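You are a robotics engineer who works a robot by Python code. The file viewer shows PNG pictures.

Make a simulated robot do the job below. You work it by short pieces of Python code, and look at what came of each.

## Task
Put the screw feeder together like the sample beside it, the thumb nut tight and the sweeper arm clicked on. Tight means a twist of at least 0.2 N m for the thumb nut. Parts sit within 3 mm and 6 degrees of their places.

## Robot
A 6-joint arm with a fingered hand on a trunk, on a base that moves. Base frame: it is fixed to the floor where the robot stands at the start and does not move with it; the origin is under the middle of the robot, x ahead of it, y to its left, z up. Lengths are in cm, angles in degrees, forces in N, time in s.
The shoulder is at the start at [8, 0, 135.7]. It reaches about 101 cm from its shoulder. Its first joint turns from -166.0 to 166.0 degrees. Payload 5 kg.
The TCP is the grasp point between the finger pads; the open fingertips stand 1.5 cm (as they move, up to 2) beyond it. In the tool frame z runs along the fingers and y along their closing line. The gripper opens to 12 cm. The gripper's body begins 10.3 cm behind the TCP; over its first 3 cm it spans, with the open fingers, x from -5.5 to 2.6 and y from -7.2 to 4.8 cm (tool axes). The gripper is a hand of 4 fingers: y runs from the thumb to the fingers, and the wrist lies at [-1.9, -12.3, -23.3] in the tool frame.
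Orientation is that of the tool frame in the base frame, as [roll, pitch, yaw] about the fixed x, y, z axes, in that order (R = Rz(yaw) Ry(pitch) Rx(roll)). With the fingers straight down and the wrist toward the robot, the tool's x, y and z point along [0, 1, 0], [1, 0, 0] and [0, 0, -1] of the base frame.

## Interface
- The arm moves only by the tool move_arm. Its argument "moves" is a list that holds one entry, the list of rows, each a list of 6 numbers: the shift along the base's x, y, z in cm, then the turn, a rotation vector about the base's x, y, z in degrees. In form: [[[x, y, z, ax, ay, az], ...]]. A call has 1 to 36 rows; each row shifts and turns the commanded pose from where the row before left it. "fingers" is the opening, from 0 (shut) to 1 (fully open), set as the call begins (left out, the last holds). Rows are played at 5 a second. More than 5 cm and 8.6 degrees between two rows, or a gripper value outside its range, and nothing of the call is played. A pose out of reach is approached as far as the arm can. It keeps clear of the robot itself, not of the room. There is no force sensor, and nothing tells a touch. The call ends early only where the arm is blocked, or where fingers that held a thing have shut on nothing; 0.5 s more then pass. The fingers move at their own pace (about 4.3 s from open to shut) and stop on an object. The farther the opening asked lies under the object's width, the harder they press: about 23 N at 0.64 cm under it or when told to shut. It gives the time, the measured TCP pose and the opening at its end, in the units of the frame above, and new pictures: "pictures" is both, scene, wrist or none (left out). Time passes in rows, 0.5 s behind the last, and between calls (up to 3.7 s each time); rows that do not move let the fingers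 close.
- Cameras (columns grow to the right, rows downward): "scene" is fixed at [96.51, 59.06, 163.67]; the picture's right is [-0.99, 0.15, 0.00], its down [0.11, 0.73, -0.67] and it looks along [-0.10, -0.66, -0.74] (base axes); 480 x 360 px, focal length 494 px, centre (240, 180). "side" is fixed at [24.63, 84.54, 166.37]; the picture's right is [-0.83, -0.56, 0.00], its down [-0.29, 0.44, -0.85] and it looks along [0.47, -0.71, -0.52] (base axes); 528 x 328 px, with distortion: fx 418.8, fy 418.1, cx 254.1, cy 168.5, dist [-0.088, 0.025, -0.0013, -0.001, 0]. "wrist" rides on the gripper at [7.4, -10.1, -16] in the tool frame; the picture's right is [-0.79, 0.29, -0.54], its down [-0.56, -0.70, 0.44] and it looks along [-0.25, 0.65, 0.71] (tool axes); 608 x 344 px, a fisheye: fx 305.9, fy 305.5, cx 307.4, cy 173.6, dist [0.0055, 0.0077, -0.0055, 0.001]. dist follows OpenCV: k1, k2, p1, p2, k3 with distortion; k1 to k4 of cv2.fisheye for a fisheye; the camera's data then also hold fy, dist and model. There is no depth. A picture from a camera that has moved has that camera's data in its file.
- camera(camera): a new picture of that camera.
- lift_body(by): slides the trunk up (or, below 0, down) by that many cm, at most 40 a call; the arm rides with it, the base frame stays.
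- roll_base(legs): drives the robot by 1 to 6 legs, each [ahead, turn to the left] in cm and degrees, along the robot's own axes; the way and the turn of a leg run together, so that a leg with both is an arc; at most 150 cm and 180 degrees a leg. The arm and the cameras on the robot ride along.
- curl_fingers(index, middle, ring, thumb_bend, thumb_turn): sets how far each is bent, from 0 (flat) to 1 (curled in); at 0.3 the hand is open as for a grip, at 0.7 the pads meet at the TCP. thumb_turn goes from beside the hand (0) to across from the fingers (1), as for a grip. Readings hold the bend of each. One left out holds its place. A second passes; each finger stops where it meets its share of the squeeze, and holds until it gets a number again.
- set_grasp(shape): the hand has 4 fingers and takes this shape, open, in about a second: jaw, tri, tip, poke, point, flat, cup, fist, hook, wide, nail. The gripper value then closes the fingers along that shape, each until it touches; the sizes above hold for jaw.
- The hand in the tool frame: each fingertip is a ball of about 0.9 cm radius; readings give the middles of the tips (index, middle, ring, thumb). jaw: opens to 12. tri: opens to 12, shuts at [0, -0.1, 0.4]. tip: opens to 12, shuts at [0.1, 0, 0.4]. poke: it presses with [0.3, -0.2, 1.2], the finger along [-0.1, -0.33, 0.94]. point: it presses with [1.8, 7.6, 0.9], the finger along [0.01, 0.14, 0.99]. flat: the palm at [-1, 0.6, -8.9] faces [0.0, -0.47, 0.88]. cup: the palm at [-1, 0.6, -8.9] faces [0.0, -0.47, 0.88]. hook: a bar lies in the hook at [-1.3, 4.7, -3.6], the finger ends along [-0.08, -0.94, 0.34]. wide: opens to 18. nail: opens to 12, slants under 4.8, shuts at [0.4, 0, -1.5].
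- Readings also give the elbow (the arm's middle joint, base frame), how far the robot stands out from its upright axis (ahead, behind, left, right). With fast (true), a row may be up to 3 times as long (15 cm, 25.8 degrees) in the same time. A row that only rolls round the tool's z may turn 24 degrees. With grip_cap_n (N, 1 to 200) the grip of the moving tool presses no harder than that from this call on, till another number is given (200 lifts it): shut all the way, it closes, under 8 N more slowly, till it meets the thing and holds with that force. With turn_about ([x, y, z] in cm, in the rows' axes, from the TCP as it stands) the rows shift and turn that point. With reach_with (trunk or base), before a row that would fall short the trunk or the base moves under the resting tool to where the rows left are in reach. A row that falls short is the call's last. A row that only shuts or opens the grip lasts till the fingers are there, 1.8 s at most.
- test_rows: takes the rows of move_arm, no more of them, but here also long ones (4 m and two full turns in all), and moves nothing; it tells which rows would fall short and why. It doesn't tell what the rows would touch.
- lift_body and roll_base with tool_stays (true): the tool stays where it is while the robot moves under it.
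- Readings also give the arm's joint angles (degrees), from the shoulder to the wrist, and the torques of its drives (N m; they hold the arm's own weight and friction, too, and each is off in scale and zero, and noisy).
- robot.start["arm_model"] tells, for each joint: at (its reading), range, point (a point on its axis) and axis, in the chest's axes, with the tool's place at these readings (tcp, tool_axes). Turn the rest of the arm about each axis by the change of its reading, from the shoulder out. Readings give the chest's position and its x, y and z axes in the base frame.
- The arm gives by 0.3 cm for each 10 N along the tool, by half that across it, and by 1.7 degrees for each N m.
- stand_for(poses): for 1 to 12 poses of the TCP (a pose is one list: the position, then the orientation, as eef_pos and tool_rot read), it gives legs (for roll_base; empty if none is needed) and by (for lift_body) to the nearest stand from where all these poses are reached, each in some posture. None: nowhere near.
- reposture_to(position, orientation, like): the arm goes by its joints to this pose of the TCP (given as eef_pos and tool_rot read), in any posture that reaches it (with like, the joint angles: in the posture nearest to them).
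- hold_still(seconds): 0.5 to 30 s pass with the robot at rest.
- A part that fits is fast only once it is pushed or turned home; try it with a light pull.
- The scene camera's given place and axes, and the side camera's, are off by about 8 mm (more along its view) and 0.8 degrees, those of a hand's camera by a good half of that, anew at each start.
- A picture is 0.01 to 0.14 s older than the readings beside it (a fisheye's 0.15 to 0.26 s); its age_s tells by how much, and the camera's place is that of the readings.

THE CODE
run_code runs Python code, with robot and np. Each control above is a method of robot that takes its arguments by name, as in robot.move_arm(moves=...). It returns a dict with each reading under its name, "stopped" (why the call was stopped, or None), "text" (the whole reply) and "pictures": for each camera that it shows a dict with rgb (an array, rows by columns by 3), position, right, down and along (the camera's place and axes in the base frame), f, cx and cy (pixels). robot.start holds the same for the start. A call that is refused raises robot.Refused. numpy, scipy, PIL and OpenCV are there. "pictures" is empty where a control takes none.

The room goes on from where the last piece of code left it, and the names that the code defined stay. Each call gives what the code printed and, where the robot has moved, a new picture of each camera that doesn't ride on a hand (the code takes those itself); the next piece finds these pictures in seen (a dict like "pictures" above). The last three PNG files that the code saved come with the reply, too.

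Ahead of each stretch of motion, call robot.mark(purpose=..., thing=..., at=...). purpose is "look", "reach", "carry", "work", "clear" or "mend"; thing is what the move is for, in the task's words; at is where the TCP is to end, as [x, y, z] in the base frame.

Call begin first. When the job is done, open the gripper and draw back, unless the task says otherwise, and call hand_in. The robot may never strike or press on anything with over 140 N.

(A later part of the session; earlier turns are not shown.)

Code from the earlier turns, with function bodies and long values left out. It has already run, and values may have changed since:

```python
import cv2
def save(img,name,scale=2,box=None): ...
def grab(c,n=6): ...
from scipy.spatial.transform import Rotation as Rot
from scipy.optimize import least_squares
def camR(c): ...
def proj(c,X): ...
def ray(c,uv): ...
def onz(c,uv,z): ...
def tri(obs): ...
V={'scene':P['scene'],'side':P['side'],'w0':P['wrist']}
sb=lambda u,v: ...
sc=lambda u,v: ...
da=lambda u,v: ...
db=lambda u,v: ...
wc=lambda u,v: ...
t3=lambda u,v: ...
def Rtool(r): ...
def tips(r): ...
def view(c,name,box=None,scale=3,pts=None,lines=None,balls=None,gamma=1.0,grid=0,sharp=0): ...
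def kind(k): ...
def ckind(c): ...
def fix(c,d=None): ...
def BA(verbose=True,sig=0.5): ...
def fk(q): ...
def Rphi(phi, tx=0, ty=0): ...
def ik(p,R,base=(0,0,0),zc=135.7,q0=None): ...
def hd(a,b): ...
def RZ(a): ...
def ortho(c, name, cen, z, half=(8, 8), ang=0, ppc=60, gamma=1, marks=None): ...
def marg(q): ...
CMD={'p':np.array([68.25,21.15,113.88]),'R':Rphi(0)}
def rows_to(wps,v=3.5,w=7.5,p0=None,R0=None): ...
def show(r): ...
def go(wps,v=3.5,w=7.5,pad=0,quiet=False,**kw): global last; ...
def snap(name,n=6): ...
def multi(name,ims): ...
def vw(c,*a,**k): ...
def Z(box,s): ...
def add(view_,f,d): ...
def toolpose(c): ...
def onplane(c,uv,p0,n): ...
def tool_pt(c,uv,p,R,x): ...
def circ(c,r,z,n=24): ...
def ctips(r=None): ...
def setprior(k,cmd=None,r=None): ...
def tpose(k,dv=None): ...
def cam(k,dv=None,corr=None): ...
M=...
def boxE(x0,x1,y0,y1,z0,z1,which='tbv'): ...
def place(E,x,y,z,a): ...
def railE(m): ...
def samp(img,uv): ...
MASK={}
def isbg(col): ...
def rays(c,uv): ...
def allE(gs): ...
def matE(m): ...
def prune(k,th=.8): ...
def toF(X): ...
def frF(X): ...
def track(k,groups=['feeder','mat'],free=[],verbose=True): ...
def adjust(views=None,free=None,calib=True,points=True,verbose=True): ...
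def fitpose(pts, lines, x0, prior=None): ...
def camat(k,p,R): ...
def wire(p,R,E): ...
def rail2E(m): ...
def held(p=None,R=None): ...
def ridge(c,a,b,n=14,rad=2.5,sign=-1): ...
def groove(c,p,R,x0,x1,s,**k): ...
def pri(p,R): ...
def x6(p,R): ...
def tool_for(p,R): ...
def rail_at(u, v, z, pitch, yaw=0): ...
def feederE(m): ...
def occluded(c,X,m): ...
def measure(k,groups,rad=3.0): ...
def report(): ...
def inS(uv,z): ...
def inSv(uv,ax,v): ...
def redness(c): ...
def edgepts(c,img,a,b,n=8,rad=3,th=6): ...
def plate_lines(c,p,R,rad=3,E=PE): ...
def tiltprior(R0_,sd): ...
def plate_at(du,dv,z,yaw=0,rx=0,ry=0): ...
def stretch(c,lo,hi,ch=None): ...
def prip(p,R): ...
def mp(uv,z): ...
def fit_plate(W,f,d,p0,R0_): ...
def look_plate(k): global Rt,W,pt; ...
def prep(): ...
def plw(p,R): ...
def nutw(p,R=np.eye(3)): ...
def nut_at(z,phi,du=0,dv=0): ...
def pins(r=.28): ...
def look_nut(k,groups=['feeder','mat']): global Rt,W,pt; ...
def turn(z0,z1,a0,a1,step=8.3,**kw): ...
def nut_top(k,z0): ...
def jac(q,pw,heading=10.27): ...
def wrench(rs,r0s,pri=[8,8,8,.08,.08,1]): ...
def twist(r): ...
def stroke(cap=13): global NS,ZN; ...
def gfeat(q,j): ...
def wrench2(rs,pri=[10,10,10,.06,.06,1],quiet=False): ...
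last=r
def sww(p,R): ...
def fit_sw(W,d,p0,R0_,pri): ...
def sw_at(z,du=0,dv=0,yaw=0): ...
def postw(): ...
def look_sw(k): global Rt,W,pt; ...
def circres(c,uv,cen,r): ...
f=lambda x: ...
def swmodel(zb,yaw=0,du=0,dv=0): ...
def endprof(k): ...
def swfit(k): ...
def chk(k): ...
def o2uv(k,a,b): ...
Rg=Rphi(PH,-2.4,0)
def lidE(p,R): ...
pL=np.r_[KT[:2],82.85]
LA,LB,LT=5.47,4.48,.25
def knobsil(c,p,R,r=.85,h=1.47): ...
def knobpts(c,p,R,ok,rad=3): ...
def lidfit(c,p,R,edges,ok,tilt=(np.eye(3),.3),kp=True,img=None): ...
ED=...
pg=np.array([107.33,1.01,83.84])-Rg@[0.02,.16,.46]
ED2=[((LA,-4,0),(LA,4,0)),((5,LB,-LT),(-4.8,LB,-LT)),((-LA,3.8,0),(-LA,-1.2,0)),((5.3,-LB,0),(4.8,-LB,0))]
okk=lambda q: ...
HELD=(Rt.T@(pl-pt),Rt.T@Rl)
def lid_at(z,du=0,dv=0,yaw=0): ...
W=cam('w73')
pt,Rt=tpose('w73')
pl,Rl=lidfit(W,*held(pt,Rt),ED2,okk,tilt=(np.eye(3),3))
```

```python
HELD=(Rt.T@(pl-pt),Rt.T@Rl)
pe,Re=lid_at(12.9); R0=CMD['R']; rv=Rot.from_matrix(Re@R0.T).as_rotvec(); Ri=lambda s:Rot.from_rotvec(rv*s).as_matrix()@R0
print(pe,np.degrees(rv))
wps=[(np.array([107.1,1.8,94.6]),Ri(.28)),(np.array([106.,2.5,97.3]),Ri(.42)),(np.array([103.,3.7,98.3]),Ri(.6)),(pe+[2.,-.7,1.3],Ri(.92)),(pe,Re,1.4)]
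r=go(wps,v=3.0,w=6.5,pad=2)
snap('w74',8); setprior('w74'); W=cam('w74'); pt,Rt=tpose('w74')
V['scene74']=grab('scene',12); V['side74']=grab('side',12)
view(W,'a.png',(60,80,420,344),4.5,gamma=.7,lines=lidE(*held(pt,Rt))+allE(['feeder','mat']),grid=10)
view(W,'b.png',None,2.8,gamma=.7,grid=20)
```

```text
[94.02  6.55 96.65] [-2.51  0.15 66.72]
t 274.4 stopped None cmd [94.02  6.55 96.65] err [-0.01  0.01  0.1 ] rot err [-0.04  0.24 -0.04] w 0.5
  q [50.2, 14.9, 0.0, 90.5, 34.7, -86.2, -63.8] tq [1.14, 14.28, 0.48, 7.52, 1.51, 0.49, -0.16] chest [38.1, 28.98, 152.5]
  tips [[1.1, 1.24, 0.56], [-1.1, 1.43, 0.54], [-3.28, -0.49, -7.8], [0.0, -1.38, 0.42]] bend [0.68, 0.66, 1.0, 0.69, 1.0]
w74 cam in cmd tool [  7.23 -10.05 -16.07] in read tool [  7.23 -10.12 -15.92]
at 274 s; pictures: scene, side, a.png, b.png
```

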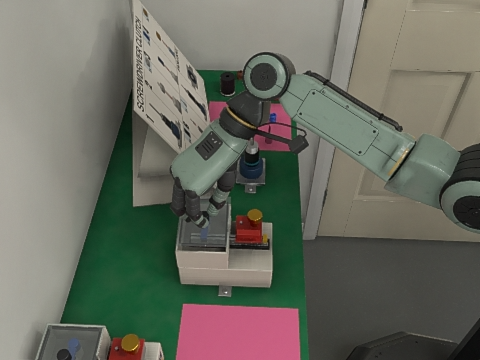

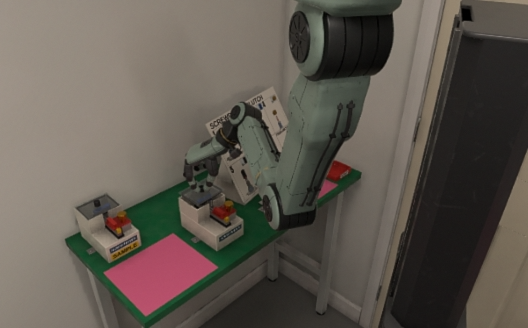

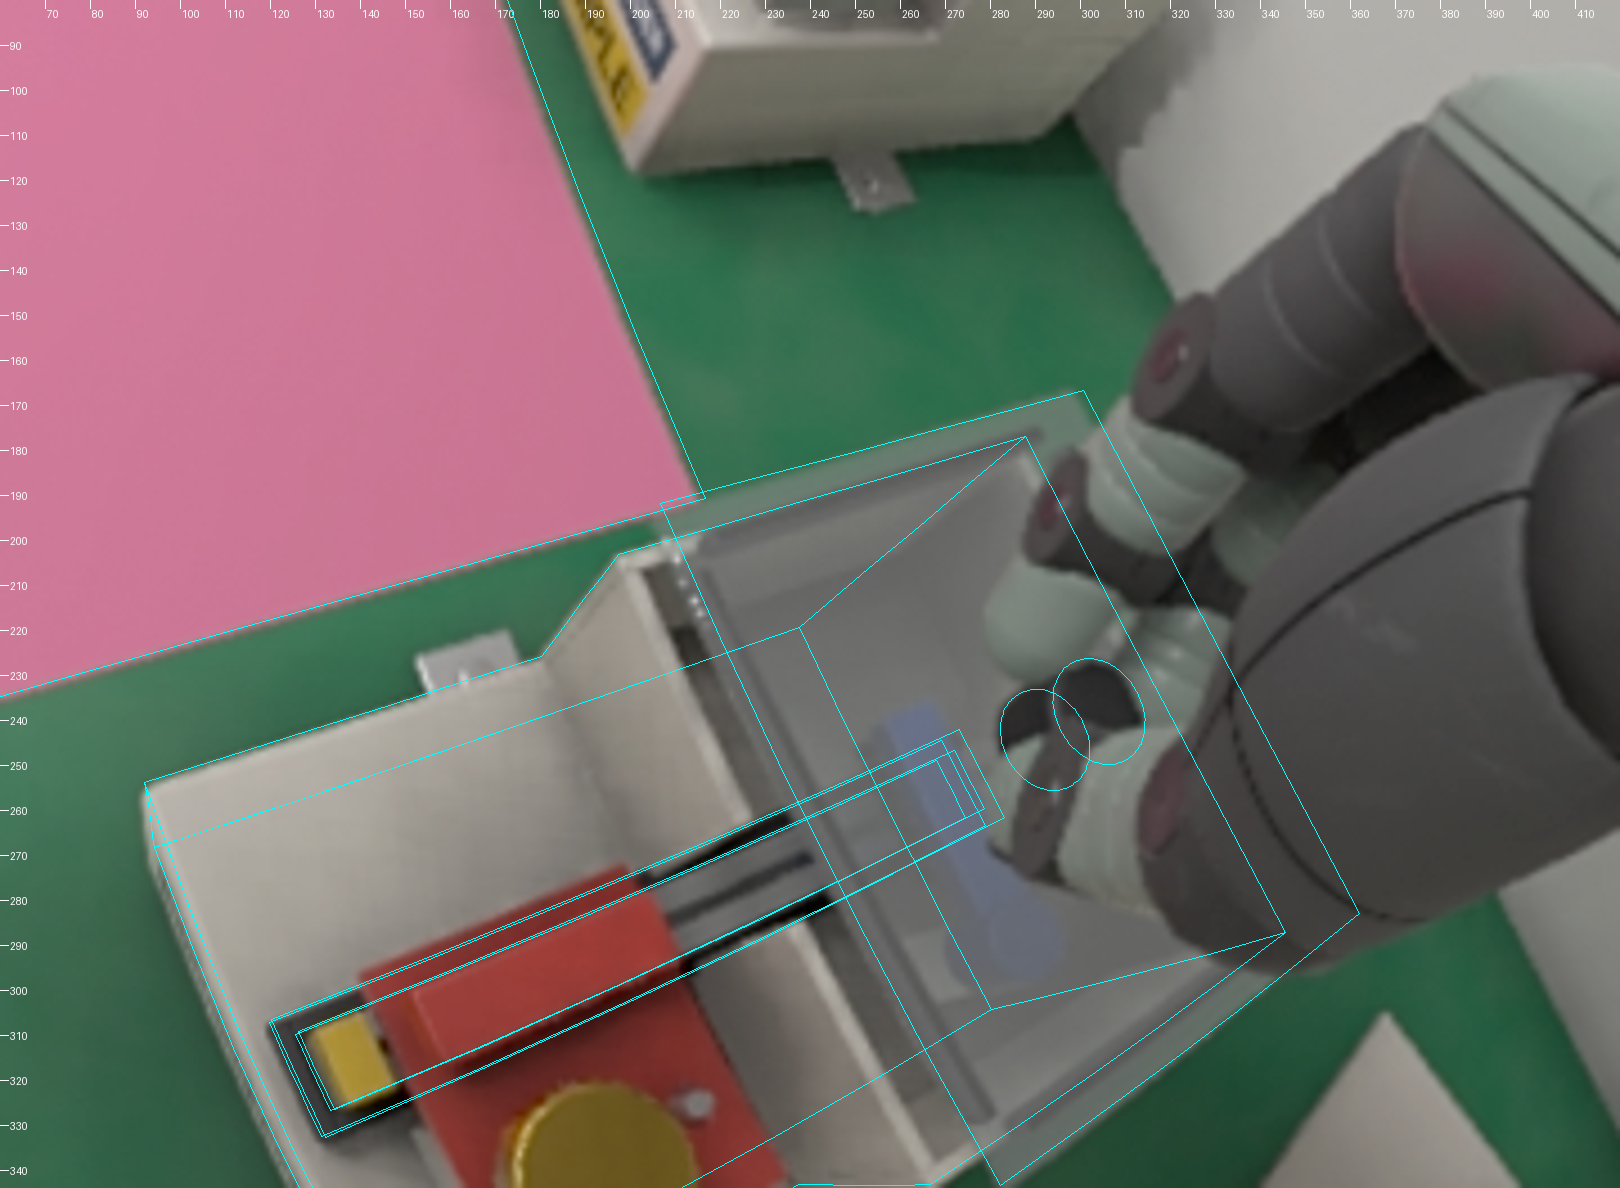

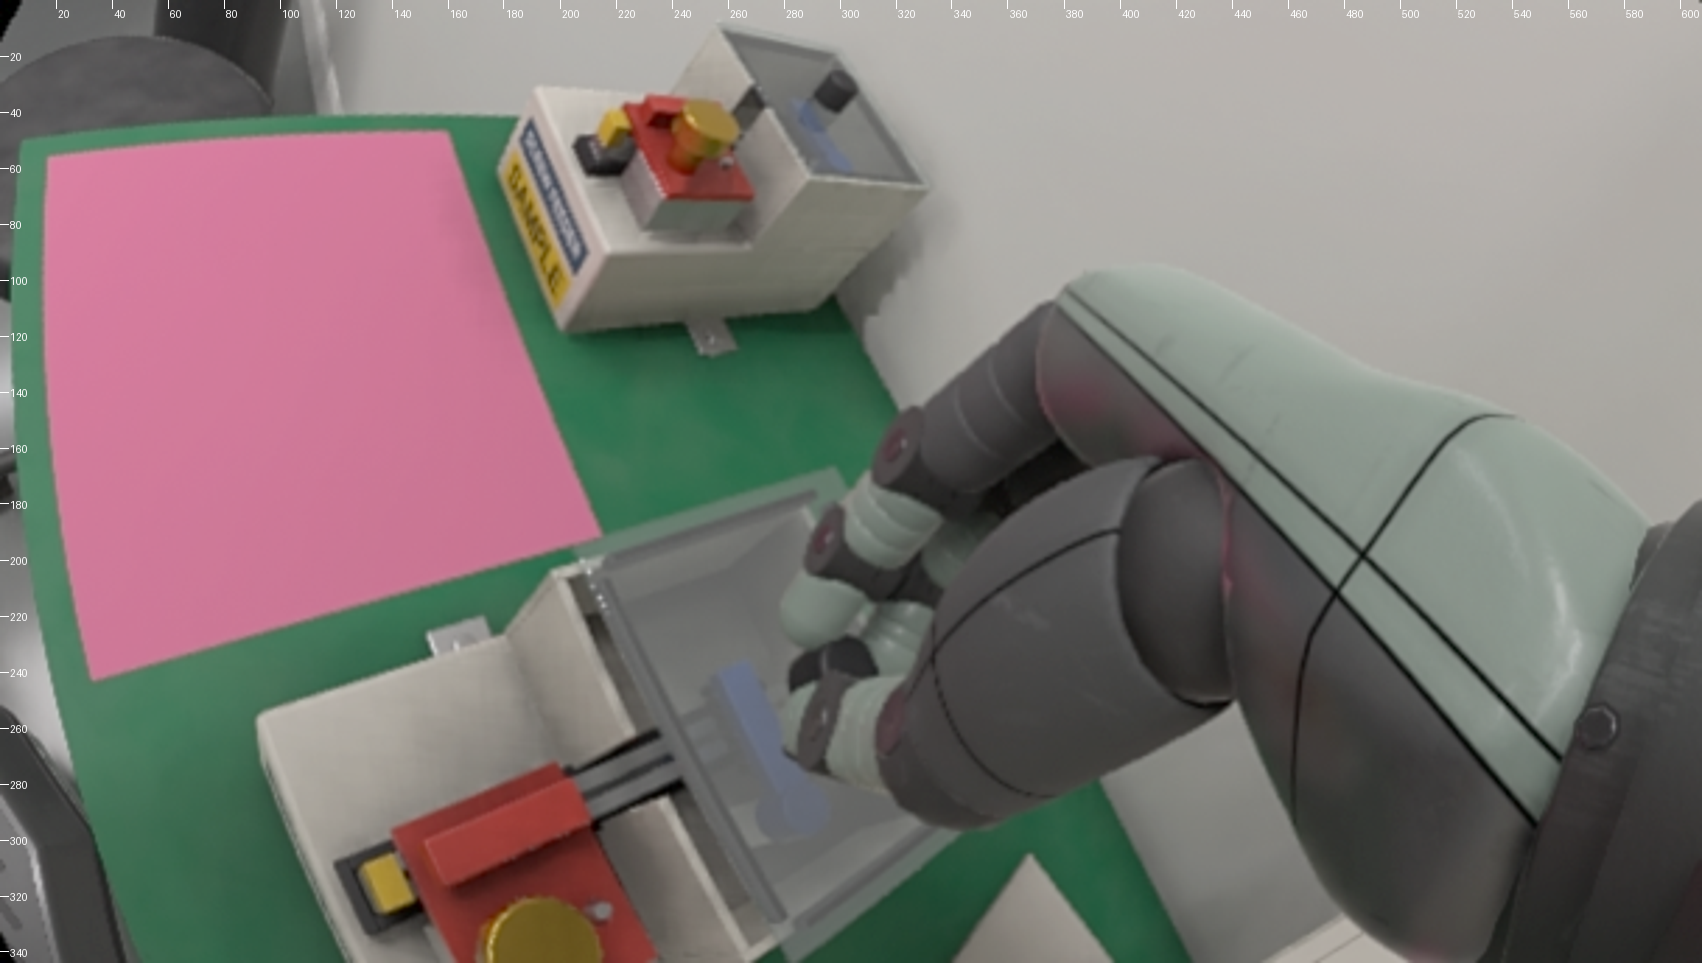

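```python
LM=[(200,190),(302,162),(368,284),(280,350)]
MASK['w74']=LM; W=track('w74'); pt,Rt=tpose('w74')
ED3=[((LA,-4,0),(LA,3,0)),((4.4,LB,-LT),(2,LB,-LT)),((-1,LB,-LT),(-4,LB,-LT)),((-LA,3.8,0),(-LA,-1.2,0)),((5.3,-LB,0),(4.8,-LB,0))]
pl,Rl=lidfit(W,*held(pt,Rt),ED3,okk,tilt=(np.eye(3),3)); print(toF(pl),toF(held(pt,Rt)[0]))
view(W,'a.png',(180,150,370,344),7,gamma=.7,lines=lidE(pl,Rl),grid=10)
c=cam('scene74'); s=cam('side74')
multi('b.png',[vw(c,(170,190,240,260),9,gamma=.8),vw(c,(170,190,240,260),9,gamma=.8,lines=lidE(pl,Rl)),vw(s,(170,170,240,240),9,gamma=.7,lines=lidE(pl,Rl))])
```

```text
w74 203 edge rms 0.23 [ 0.13  0.03  0.08 -0.04 -0.2  -0.  ]
  true-cmd [ 0.15 -0.01  0.12] [-0.07 -0.07 -0.01]
lid [94.5   6.54 95.09 -0.21  0.52 80.58] n 68 21 rms 0.3223324751210371 sd [0.01 0.01 0.02 0.19 0.26 0.13]
[ 0.09  0.   13.02] [ 0.15  0.01 13.02]
at 274 s; pictures: a.png, b.png
```

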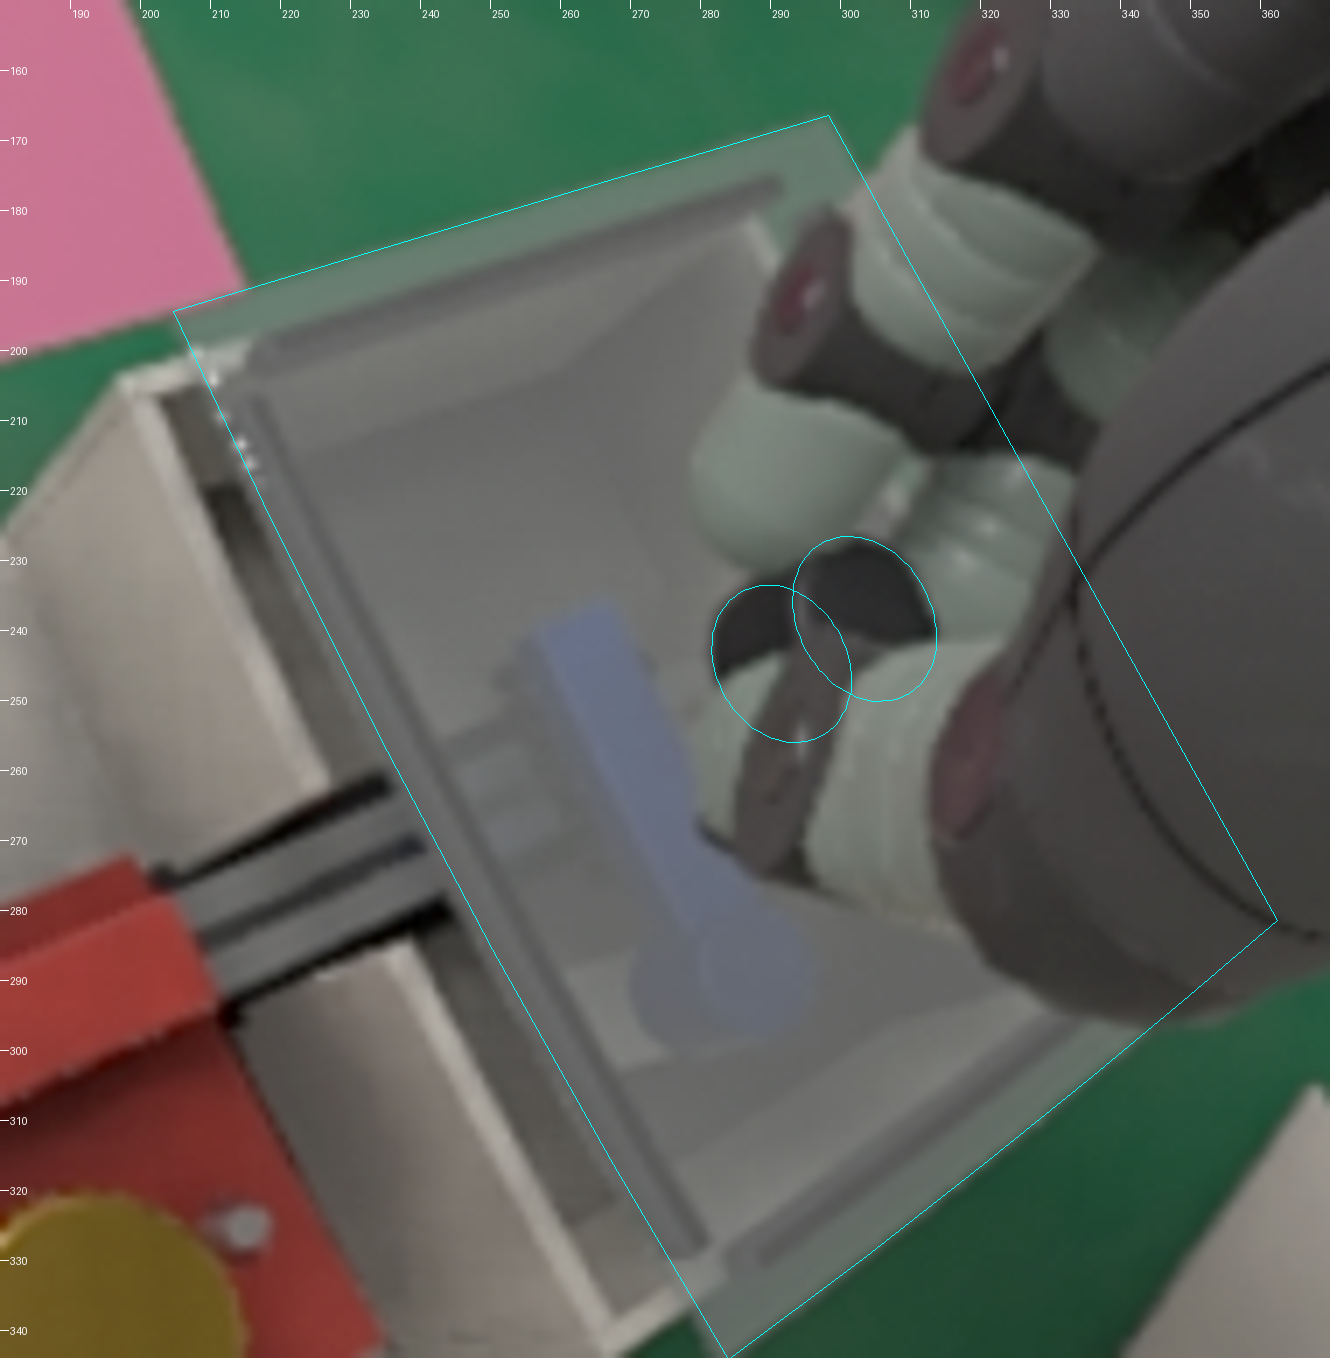

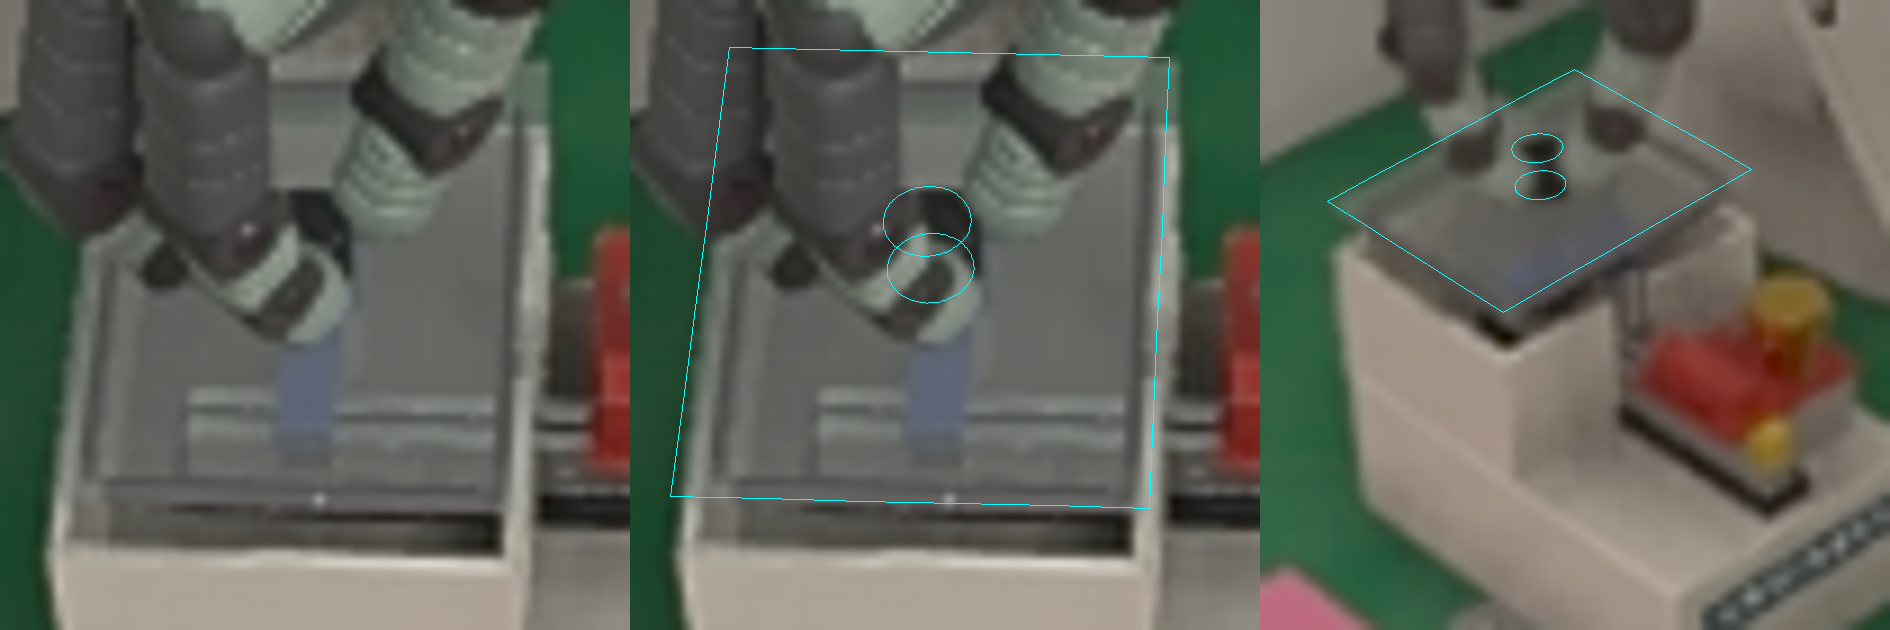

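```python
HELD=(Rt.T@(pl-pt),Rt.T@Rl); REF3=[last]
r=go([lid_at(12.1,du=-.11),(*lid_at(11.0,du=-.11),0.37)],v=.5,pad=2)
wrench([r],REF3)
snap('w75',8); MASK['w75']=LM; W=track('w75'); pt,Rt=tpose('w75'); print(toF(held(pt,Rt)[0]))
V['scene75']=grab('scene',12); V['side75']=grab('side',12)
view(W,'a.png',(180,150,370,344),7,gamma=.8,grid=10)
c=cam('scene75'); s=cam('side75')
multi('b.png',[vw(c,(170,190,240,260),9,gamma=.8),vw(s,(170,170,240,240),9,gamma=.7),vw(s,(68,175,138,245),9,gamma=.7)])
```

```text
t 275.9 stopped None cmd [93.98  6.56 94.75] err [0.02 0.04 0.55] rot err [-0.15  0.6   0.24] w 0.49
  q [50.1, 14.7, 0.0, 88.5, 34.5, -84.2, -63.8] tq [1.64, 9.63, 0.44, 4.22, 0.1, 0.44, -0.4] chest [37.88, 29.11, 152.69]
  tips [[1.1, 1.24, 0.56], [-1.21, 1.49, 0.66], [-3.28, -0.49, -7.8], [0.0, -1.38, 0.42]] bend [0.67, 0.66, 1.0, 0.69, 1.0]
   hand exerts F [ 0.9  -1.69 -9.83] M [-0.01 -0.01  0.06] sd [0.95 0.61 1.15 0.08 0.08 0.1 ]
w75 cam in cmd tool [  7.18 -10.02 -16.78] in read tool [  7.25 -10.22 -16.11]
  w75 201 edge rms 0.24 [0.05 0.03 0.27 0.01 0.01 0.15]
  true-cmd [ 0.06 -0.02  0.63] [-0.11  0.36  0.27]
[-0.06 -0.01 11.63]
at 276 s; pictures: scene, side, a.png, b.png
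```

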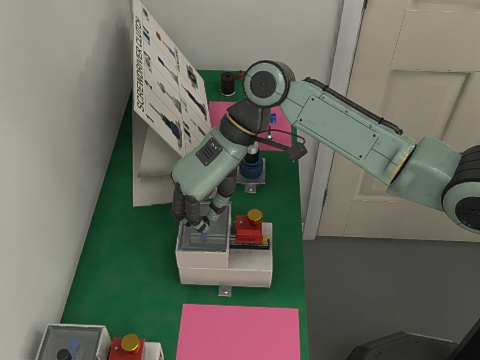

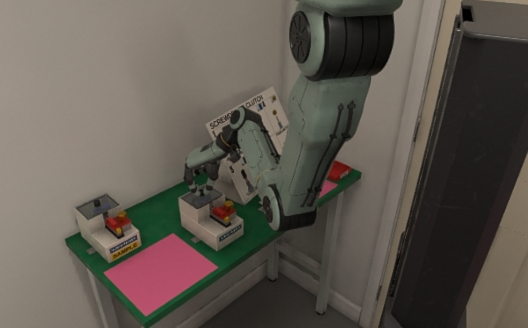

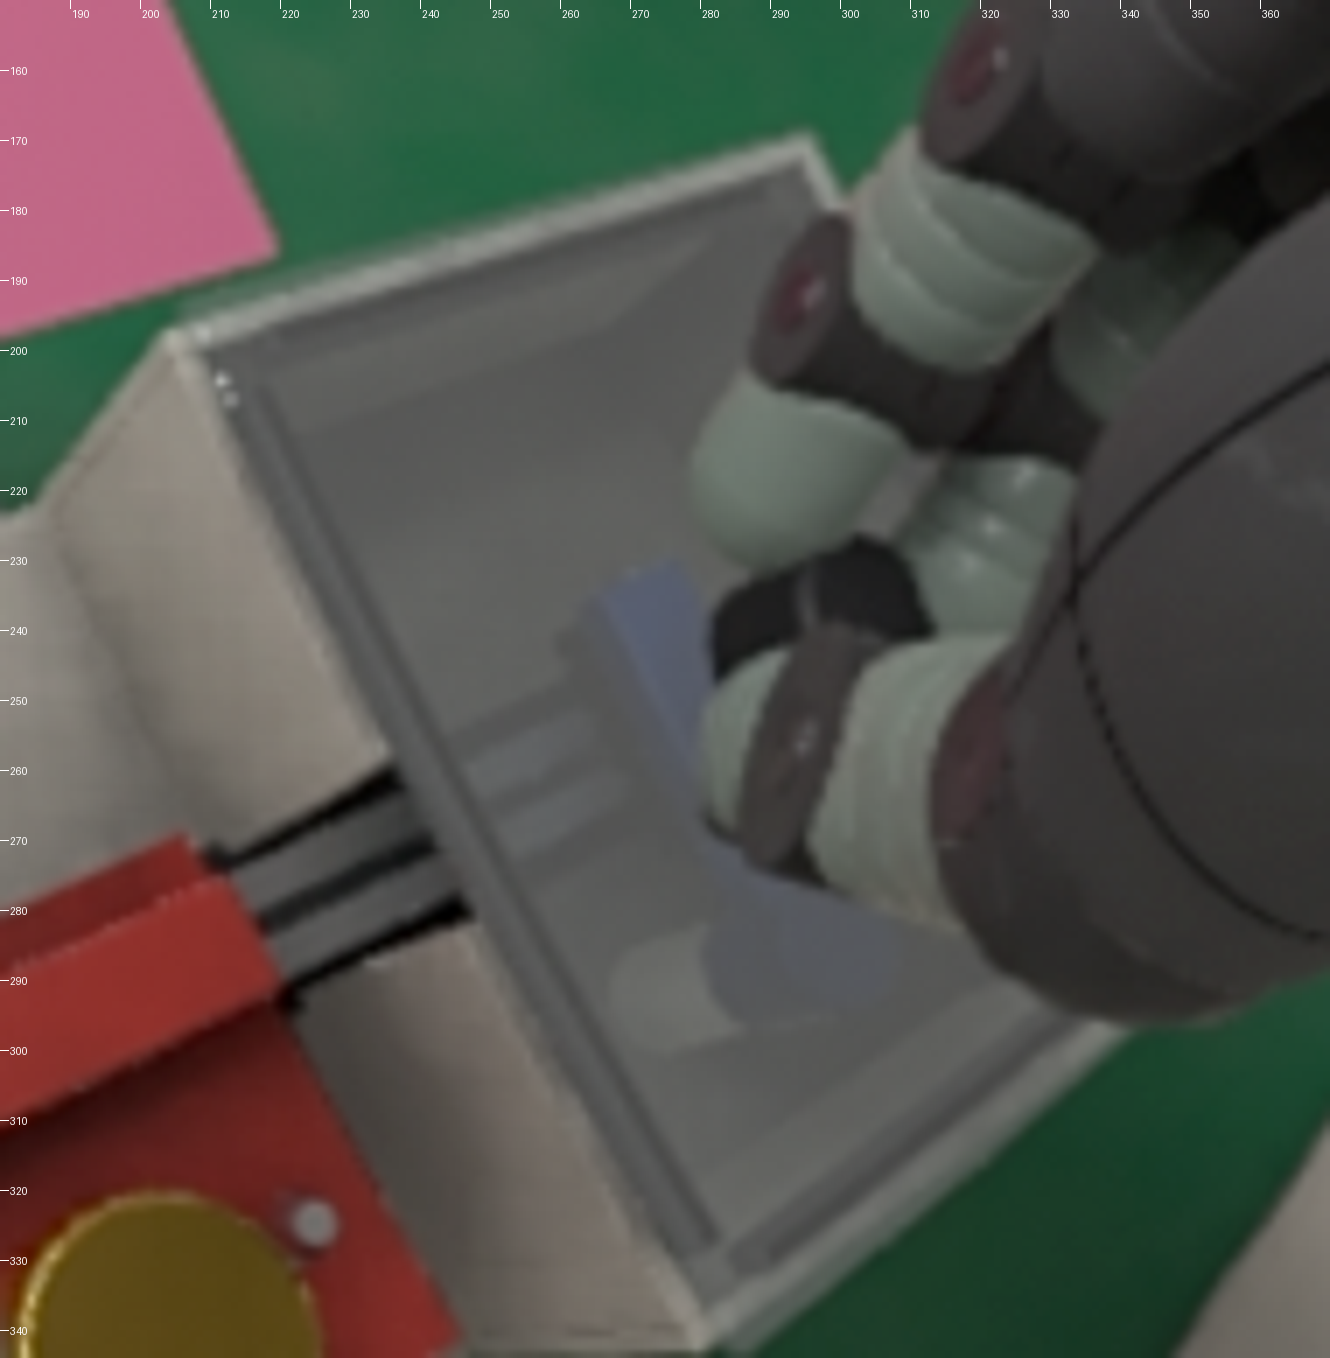

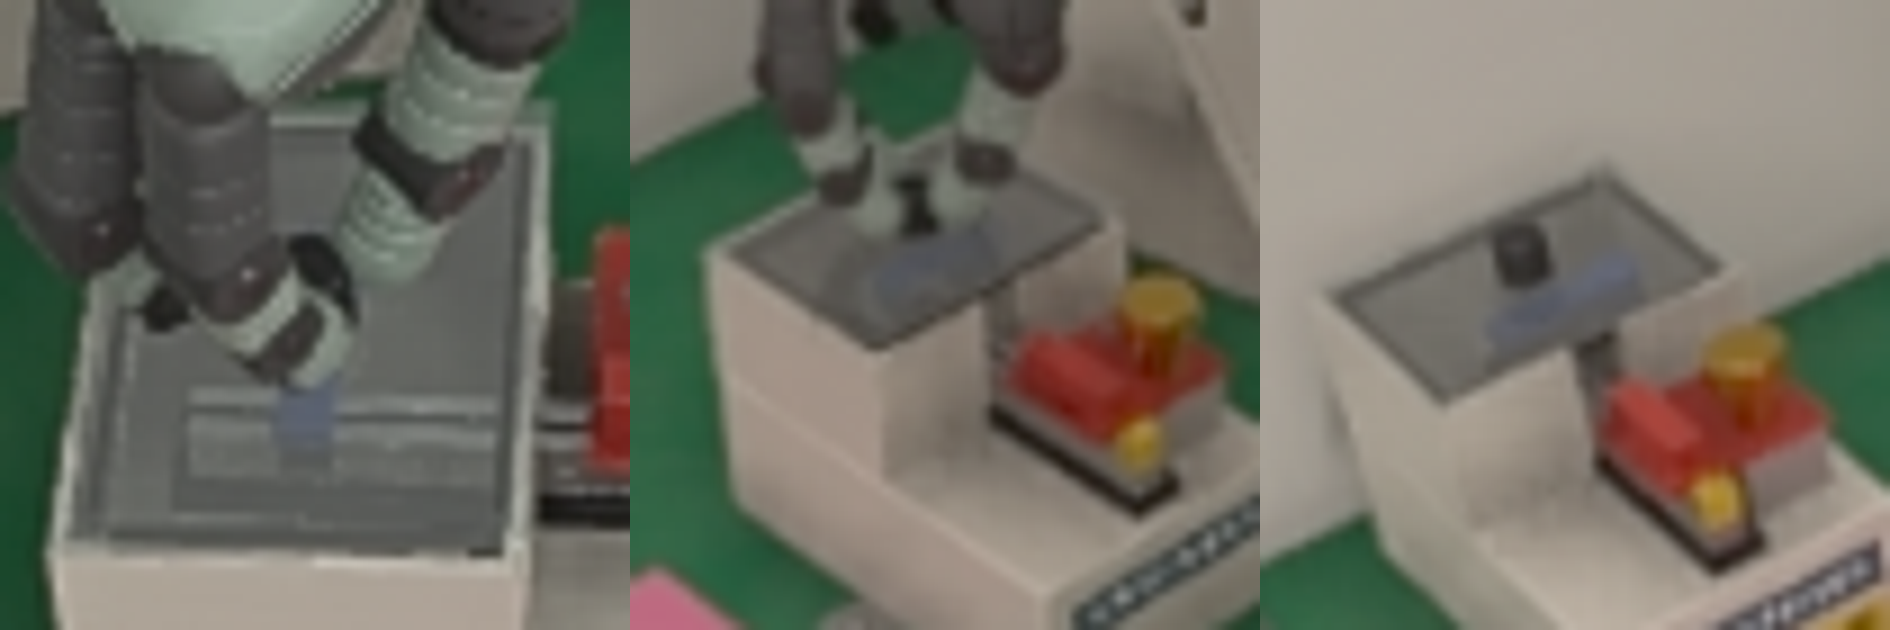

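```python
r=go([lid_at(11.35,du=.08),lid_at(10.95,du=.08)],v=.2,pad=2)
wrench([r],REF3)
snap('w76',8); MASK['w76']=LM; W=track('w76'); pt,Rt=tpose('w76'); print(toF(held(pt,Rt)[0]))
V['scene76']=grab('scene',12); V['side76']=grab('side',12)
view(W,'a.png',(180,150,370,344),7,gamma=.8,grid=10)
c=cam('scene76'); s=cam('side76')
multi('b.png',[vw(c,(170,190,240,260),9,gamma=.8),vw(s,(170,170,240,240),9,gamma=.7),vw(s,(68,175,138,245),9,gamma=.7)])
```

```text
t 277.4 stopped None cmd [94.17  6.52 94.7 ] err [0.02 0.21 0.22] rot err [-0.03  0.11  0.25] w 0.55
  q [50.1, 14.6, 0.0, 87.8, 34.9, -83.4, -64.3] tq [1.59, 12.04, 0.53, 5.48, 0.81, 0.67, -0.25] chest [38.01, 28.99, 152.59]
  tips [[1.13, 1.11, 0.51], [-1.17, 1.27, 0.51], [-3.28, -0.49, -7.8], [-0.02, -1.43, 0.44]] bend [0.68, 0.67, 1.0, 0.68, 1.0]
   hand exerts F [ 1.32 -1.06 -5.83] M [ 0.01 -0.01 -0.04] sd [0.96 0.61 1.15 0.08 0.08 0.1 ]
w76 cam in cmd tool [  7.22  -9.99 -16.25] in read tool [  7.11 -10.11 -16.01]
  w76 198 edge rms 0.21 [0.08 0.04 0.17 0.06 0.13 0.26]
  true-cmd [0.13 0.08 0.31] [0.06 0.19 0.41]
[ 0.19  0.11 11.25]
at 277 s; pictures: scene, side, a.png, b.png
```

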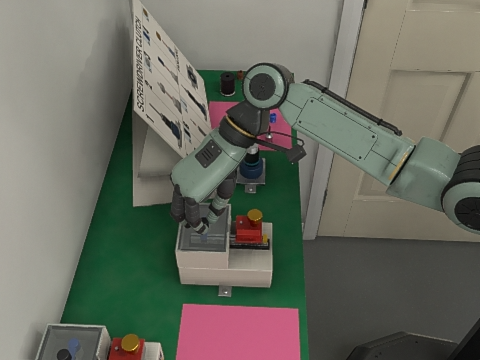

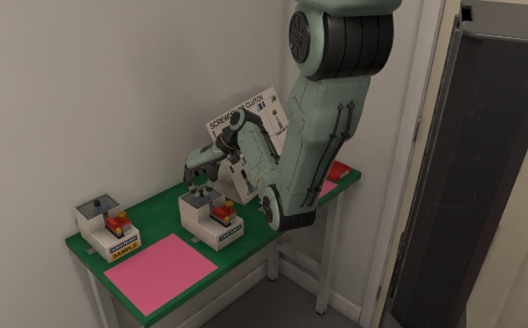

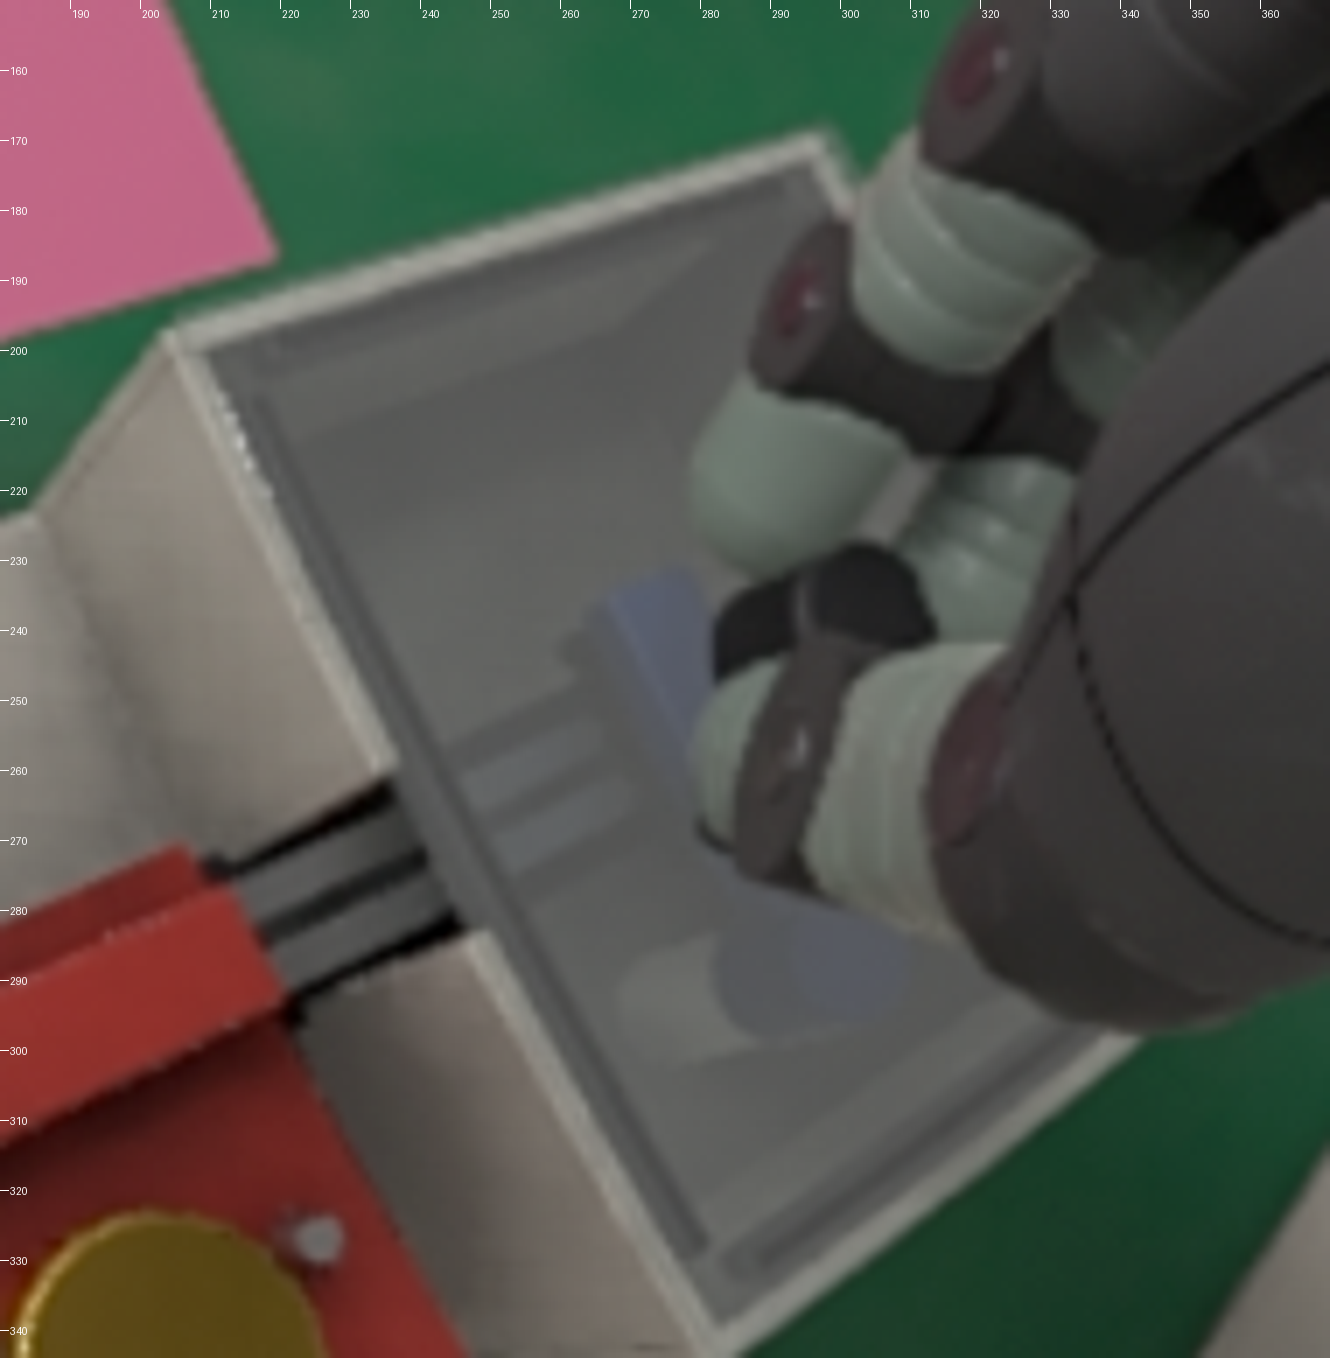

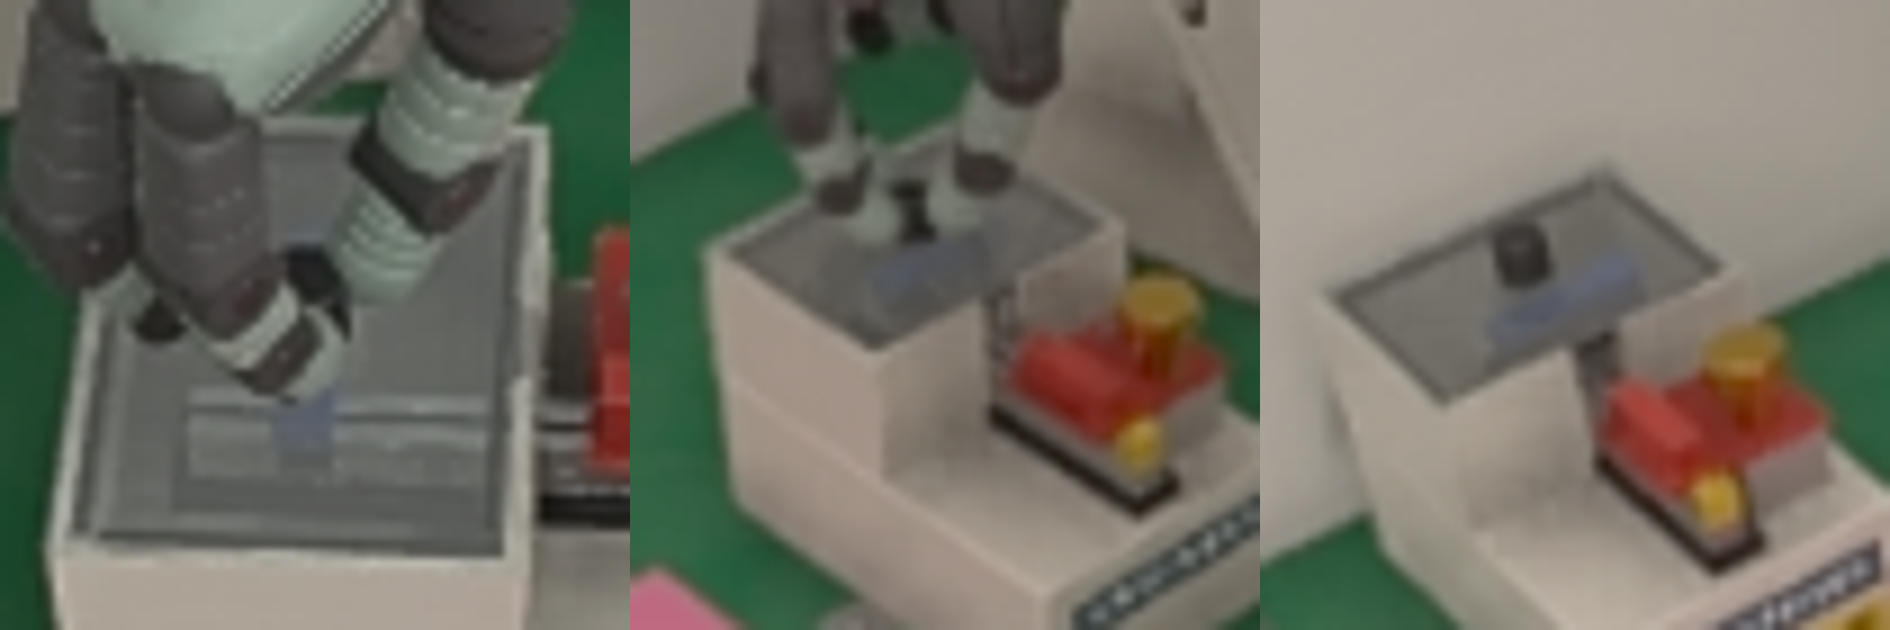

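```python
pf=np.array([85.,13.,106.]); Rf=Rphi(-8,-2.4,0)
pr,Rr=lid_at(11.25,du=.08)
wps=[(pr+[0,0,2.4],Rr,1.2),(pr+[-1.5,1.2,6.0],Rphi(16,-3.5,0),2.2),(pf,Rf)]
rows,p,R=rows_to([(pr,Rr)]+wps,3.,7.); t=robot.test_rows(moves=[rows])['text']; print(t)
assert 'every row is in reach' in t
robot.mark(purpose='clear',thing='lid',at=list(map(float,pf)))
r=go([(pr,Rr)],v=.1,pad=1,fingers=0.3)
assert r['width']>2
r=go(wps,v=3.,w=7.,pad=2,fingers=0.6)
snap('w77',10); W=track('w77')
V['scene77']=grab('scene',16); V['side77']=grab('side',16)
view(W,'a.png',None,3,gamma=.75)
c=cam('scene77'); s=cam('side77')
multi('b.png',[vw(c,(170,190,280,300),7,gamma=.8),vw(s,(65,165,255,275),6,gamma=.7)])
multi('c.png',[vw(cam('scene'),(20,50,320,360),3,gamma=.8),vw(c,(20,50,320,360),3,gamma=.8)])
```

```text
every row is in reach
fingertips at the last pose, as now bent (base frame): [[86.3, 14.0, 105.6], [86.2, 11.7, 105.6], [83.8, 9.9, 113.8], [83.6, 13.2, 105.6]]
t 278.7 stopped None cmd [94.17  6.52 95.  ] err [-0.05  0.14 -0.05] rot err [-0.07  0.2   0.25] w 3.35
  q [50.1, 14.5, 0.0, 88.1, 34.9, -83.6, -64.2] tq [1.44, 14.16, 0.13, 7.32, 1.34, 0.55, -0.25] chest [38.06, 28.96, 152.58]
  tips [[1.12, 2.61, 0.32], [-1.23, 2.72, 0.53], [-3.21, -0.72, -7.14], [0.07, -2.74, 0.28]] bend [0.59, 0.58, 0.98, 0.58, 1.0]
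t 281.2 stopped None cmd [ 85.  13. 106.] err [0.04 0.18 0.03] rot err [-0.  -0.   0.1] w 7.02
  q [44.3, -3.4, 0.0, 129.7, 16.2, -89.9, -20.7] tq [1.42, 6.76, 0.48, 6.86, 0.66, 1.25, -0.22] chest [38.01, 29.01, 152.59]
  tips [[1.21, 4.53, 0.59], [-1.06, 4.53, 0.5], [-3.38, -0.86, -6.49], [0.0, -4.68, 0.44]] bend [0.46, 0.46, 0.95, 0.47, 1.0]
w77 cam in cmd tool [  7.4  -10.03 -15.91] in read tool [  7.23 -10.03 -15.88]
  w77 211 edge rms 0.19 [ 0.04 -0.02 -0.04  0.17  0.1   0.11]
  true-cmd [ 0.08  0.03 -0.06] [0.17 0.06 0.15]
at 281 s; pictures: scene, side, a.png, b.png, c.png
```

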